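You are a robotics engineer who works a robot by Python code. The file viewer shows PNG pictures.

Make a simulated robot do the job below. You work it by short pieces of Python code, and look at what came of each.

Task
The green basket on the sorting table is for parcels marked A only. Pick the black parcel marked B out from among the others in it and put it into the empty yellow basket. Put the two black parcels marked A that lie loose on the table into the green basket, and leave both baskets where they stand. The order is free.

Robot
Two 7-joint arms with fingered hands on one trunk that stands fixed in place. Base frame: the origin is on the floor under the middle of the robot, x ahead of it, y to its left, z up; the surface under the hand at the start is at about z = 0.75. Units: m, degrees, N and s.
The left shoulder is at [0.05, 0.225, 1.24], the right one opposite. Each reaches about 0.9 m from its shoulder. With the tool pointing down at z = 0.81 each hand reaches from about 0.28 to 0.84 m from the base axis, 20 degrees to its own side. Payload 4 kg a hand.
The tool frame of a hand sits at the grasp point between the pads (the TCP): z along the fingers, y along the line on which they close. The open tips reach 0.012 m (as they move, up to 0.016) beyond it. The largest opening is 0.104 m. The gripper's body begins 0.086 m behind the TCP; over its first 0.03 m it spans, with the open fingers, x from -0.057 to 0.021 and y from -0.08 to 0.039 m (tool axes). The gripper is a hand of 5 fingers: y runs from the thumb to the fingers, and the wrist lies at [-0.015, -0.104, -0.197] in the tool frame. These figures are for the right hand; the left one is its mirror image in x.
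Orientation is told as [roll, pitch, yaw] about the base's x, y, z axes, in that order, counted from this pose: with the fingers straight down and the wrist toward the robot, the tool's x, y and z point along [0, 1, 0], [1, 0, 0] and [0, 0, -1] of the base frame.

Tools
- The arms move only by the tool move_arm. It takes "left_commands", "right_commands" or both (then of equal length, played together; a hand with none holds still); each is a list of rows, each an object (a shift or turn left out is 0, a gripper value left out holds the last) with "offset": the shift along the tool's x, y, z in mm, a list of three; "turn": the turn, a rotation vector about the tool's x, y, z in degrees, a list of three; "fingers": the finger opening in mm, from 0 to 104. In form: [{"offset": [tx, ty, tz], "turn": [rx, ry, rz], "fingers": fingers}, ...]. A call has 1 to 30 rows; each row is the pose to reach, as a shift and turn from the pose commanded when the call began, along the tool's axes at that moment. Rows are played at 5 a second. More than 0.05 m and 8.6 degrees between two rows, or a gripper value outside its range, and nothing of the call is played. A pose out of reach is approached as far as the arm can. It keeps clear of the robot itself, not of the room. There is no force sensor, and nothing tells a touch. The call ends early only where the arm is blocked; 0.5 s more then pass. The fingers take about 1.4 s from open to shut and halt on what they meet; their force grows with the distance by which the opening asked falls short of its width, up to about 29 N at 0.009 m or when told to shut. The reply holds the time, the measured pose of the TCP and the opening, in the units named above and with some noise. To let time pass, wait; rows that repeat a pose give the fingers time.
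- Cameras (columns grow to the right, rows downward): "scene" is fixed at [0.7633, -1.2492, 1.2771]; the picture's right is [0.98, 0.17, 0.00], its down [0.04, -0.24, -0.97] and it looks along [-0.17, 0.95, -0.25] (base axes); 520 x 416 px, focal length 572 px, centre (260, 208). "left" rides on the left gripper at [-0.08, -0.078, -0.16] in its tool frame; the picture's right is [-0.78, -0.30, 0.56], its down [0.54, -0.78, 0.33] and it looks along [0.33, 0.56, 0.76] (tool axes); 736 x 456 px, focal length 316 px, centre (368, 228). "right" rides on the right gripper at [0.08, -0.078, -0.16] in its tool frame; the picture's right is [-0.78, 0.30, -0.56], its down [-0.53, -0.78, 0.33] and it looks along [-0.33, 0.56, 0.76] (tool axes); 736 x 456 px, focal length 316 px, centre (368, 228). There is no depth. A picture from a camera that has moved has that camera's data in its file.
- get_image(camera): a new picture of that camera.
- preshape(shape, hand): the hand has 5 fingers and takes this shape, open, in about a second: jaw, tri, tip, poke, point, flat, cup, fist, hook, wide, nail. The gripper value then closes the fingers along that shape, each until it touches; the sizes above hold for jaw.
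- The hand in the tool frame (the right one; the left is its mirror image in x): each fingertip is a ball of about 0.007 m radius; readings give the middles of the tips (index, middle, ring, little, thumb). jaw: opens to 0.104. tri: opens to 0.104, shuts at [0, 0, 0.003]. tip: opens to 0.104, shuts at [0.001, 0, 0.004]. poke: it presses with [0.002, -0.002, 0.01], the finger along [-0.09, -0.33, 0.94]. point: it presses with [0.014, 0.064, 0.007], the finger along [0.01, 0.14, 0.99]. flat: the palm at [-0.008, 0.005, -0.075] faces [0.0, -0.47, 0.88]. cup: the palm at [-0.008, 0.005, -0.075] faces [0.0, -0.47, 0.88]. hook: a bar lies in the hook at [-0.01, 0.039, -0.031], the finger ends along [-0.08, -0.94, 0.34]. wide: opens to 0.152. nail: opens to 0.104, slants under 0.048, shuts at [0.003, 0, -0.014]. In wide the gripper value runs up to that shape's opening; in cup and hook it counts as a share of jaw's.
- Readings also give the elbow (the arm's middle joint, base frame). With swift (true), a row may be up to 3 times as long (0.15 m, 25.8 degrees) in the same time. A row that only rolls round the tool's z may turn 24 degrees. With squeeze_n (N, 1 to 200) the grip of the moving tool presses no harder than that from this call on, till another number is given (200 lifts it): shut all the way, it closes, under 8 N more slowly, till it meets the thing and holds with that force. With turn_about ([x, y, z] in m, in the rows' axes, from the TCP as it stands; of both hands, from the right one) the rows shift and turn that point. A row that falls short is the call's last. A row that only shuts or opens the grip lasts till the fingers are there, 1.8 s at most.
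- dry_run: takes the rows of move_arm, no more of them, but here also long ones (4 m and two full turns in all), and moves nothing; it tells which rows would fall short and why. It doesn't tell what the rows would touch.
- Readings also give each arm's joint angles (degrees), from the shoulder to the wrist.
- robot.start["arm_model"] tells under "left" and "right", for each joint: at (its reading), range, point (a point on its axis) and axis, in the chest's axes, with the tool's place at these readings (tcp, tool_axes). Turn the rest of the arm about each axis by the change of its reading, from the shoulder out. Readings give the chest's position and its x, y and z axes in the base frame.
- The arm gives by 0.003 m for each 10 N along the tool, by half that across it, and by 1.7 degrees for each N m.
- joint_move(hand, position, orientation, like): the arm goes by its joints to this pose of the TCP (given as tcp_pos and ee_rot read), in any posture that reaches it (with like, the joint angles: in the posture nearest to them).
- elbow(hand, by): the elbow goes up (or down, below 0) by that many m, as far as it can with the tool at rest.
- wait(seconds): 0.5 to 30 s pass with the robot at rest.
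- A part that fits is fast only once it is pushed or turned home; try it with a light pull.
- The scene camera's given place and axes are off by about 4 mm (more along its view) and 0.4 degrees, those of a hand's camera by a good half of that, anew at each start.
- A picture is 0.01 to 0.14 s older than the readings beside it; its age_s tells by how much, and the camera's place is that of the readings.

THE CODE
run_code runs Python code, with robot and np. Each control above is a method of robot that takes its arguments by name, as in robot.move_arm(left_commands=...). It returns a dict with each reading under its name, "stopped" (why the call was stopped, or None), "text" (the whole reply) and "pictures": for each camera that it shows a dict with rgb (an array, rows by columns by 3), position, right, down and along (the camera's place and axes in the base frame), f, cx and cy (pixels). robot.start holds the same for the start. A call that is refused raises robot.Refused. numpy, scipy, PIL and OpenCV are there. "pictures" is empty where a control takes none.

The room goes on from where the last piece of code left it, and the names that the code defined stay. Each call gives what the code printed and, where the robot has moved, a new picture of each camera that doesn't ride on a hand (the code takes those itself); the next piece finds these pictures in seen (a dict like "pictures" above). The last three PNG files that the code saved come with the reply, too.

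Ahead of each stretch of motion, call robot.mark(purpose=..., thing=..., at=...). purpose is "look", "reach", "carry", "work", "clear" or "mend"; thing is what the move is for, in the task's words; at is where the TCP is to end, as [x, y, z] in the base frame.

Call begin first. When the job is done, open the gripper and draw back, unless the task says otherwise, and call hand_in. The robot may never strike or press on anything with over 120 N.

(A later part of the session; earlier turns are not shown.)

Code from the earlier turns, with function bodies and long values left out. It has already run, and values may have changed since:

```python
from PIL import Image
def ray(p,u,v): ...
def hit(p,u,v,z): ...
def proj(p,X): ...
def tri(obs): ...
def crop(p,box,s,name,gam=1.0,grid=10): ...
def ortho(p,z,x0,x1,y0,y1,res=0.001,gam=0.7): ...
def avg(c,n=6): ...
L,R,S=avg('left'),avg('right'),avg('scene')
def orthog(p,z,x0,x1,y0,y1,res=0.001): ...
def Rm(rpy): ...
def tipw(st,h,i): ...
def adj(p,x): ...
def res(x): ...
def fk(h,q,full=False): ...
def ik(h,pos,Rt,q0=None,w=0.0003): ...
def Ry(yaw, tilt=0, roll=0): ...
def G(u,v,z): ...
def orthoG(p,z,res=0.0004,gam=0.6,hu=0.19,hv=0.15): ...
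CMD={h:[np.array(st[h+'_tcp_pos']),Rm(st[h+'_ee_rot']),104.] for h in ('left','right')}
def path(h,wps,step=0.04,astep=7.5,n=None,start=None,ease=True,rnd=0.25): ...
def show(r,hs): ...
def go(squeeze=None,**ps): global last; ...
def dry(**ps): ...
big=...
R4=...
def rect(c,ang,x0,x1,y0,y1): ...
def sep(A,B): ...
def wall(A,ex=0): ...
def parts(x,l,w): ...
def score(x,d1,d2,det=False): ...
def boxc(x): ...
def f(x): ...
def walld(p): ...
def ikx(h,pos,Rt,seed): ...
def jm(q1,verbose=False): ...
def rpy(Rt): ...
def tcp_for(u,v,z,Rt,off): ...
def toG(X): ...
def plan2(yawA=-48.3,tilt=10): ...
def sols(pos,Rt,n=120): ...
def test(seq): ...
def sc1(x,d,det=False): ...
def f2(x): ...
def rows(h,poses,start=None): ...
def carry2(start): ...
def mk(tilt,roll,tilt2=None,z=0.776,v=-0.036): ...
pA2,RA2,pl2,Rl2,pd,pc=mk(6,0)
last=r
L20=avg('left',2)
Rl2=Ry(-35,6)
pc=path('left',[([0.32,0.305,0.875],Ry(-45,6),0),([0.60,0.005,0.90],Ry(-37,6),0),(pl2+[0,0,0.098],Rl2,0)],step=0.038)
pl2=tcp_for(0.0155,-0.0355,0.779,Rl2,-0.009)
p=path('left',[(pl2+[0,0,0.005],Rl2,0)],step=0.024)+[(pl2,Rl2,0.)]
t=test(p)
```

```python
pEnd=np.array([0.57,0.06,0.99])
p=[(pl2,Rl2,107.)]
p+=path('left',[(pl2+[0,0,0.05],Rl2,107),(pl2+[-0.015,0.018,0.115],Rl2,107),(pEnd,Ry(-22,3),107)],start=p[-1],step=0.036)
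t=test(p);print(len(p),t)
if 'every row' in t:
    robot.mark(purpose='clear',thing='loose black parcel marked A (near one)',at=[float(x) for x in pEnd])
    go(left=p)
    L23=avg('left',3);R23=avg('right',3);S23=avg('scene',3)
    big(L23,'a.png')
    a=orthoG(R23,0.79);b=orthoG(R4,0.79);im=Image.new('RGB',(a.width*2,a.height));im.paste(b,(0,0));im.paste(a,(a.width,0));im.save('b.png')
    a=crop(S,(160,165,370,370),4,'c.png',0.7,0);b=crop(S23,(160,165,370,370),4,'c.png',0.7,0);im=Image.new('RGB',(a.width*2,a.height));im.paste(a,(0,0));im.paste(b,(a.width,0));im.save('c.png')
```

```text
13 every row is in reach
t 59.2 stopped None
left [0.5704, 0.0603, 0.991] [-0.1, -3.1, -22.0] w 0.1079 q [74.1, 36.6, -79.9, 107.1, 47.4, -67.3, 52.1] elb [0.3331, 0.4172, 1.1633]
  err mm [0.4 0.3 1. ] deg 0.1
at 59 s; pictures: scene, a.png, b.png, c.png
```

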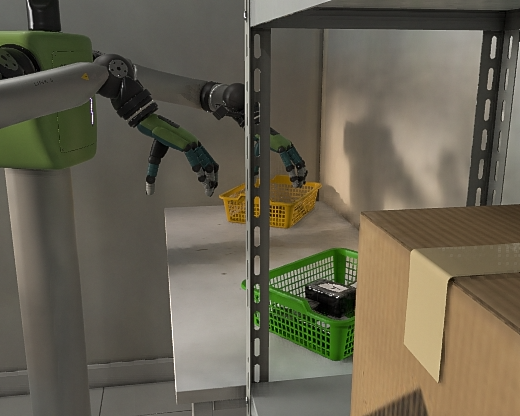

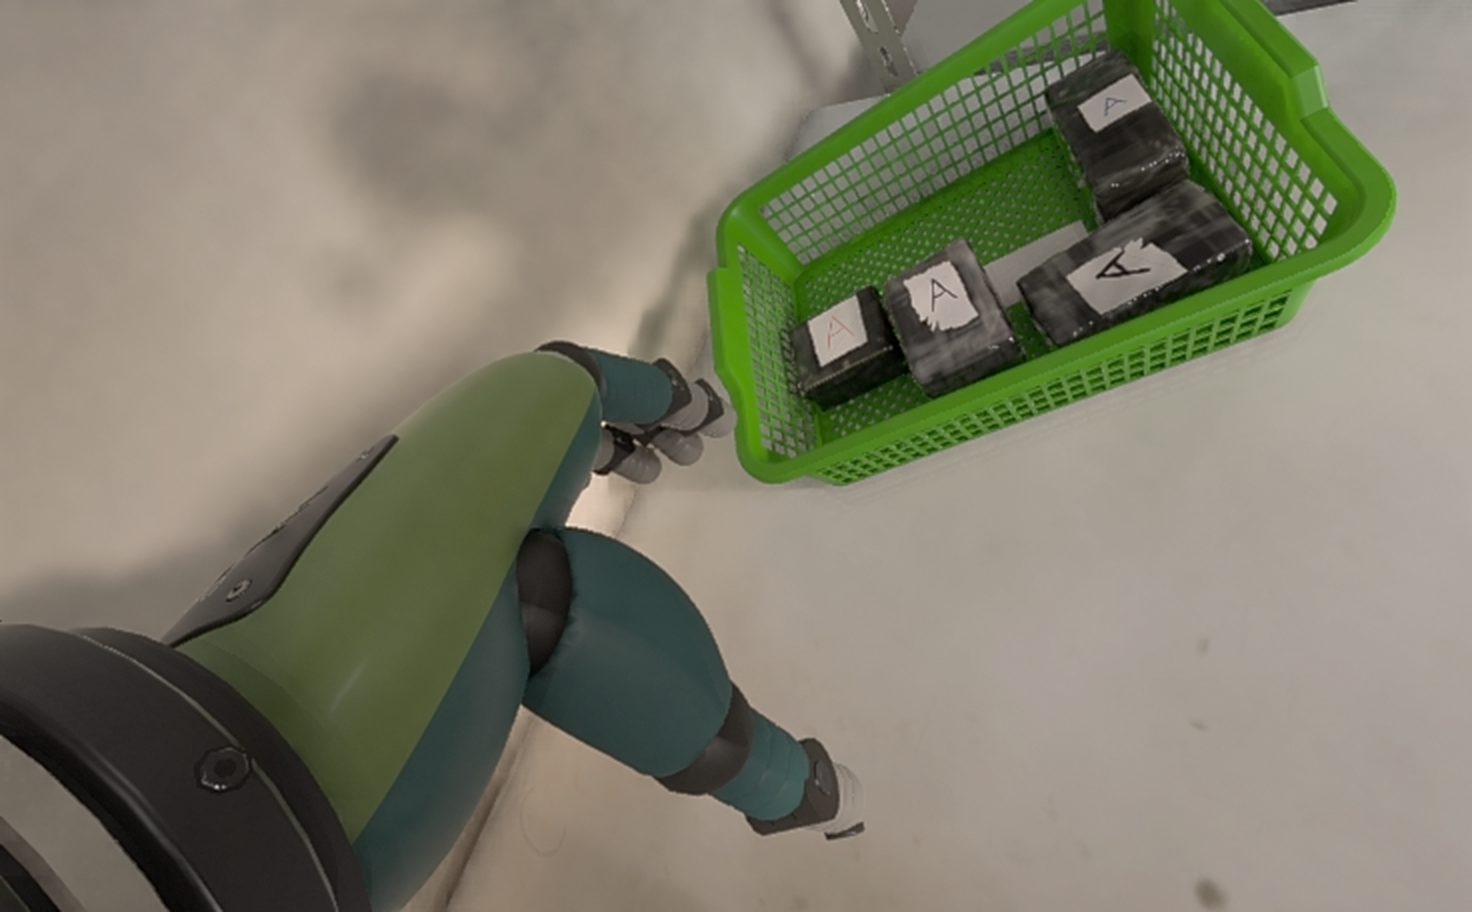

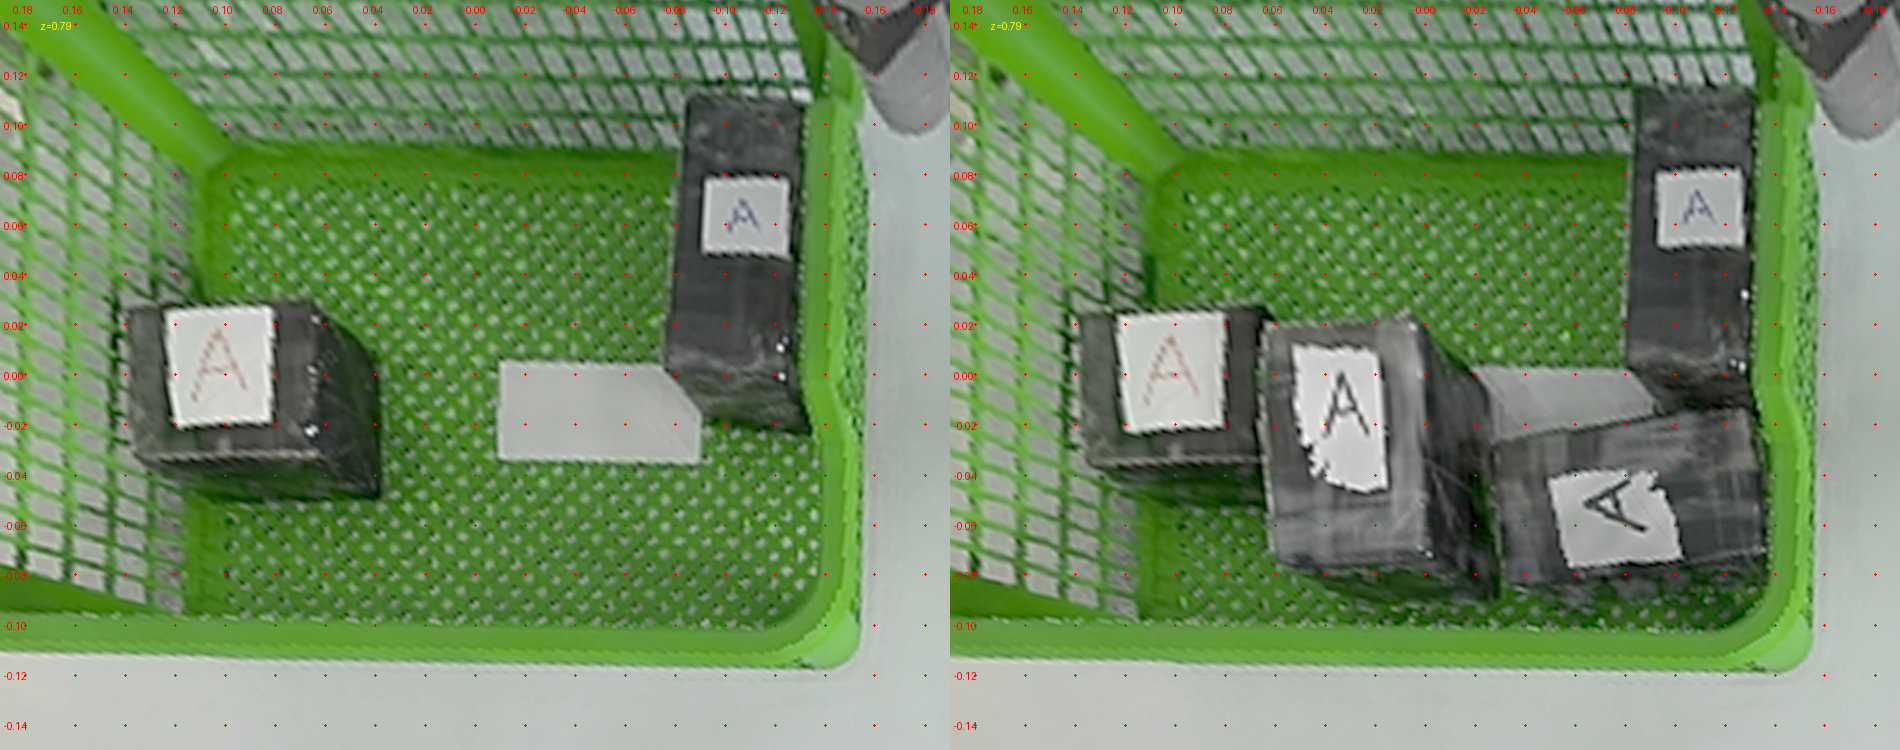

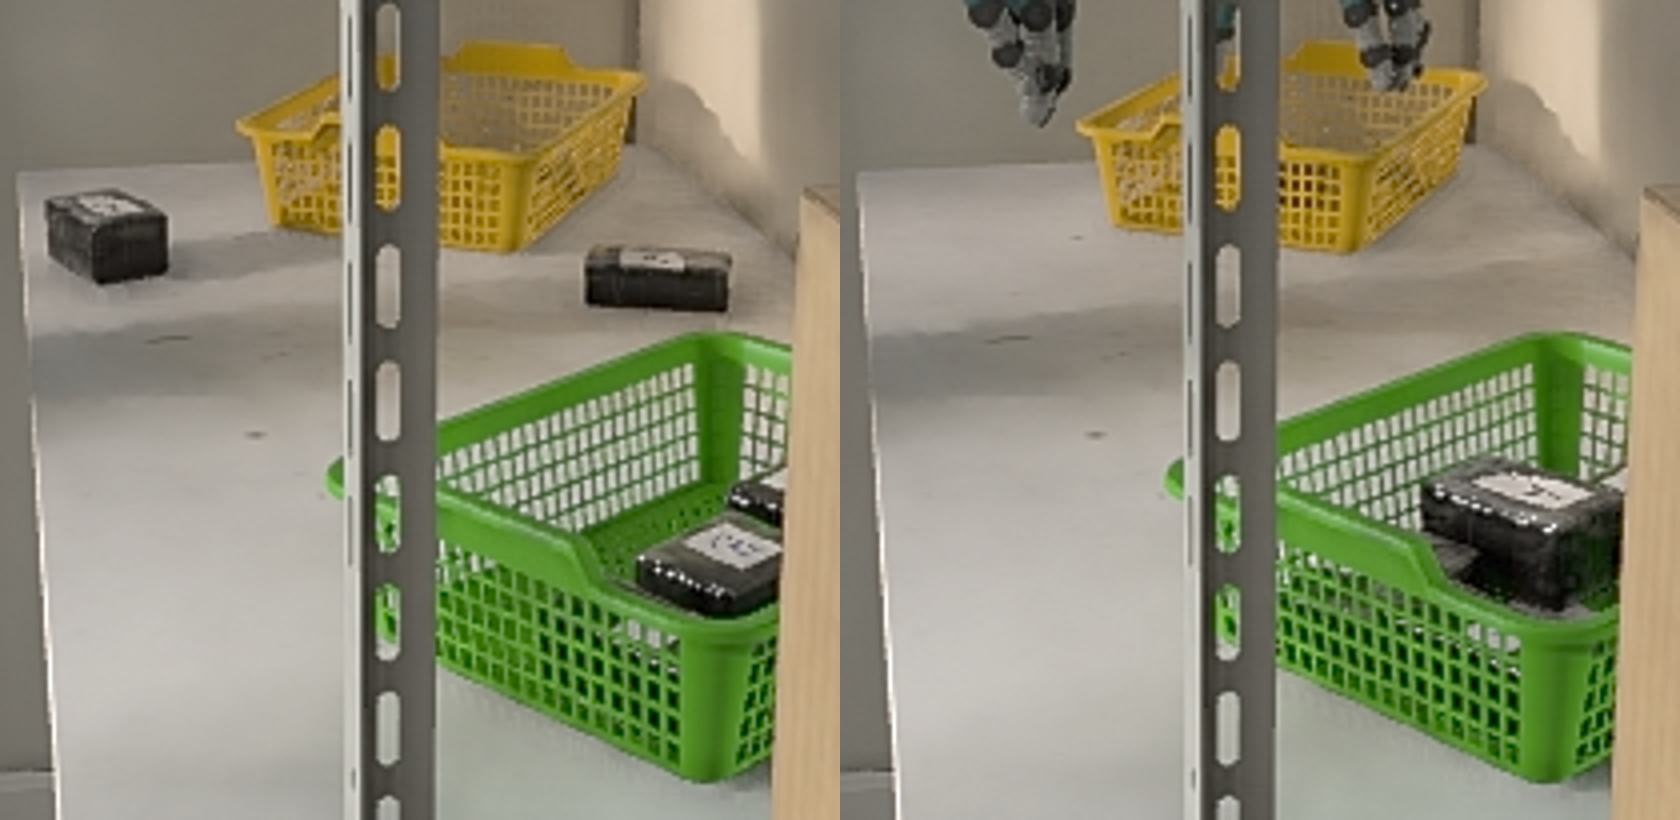

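Request:
hand_in()

```text
Handed in.
```

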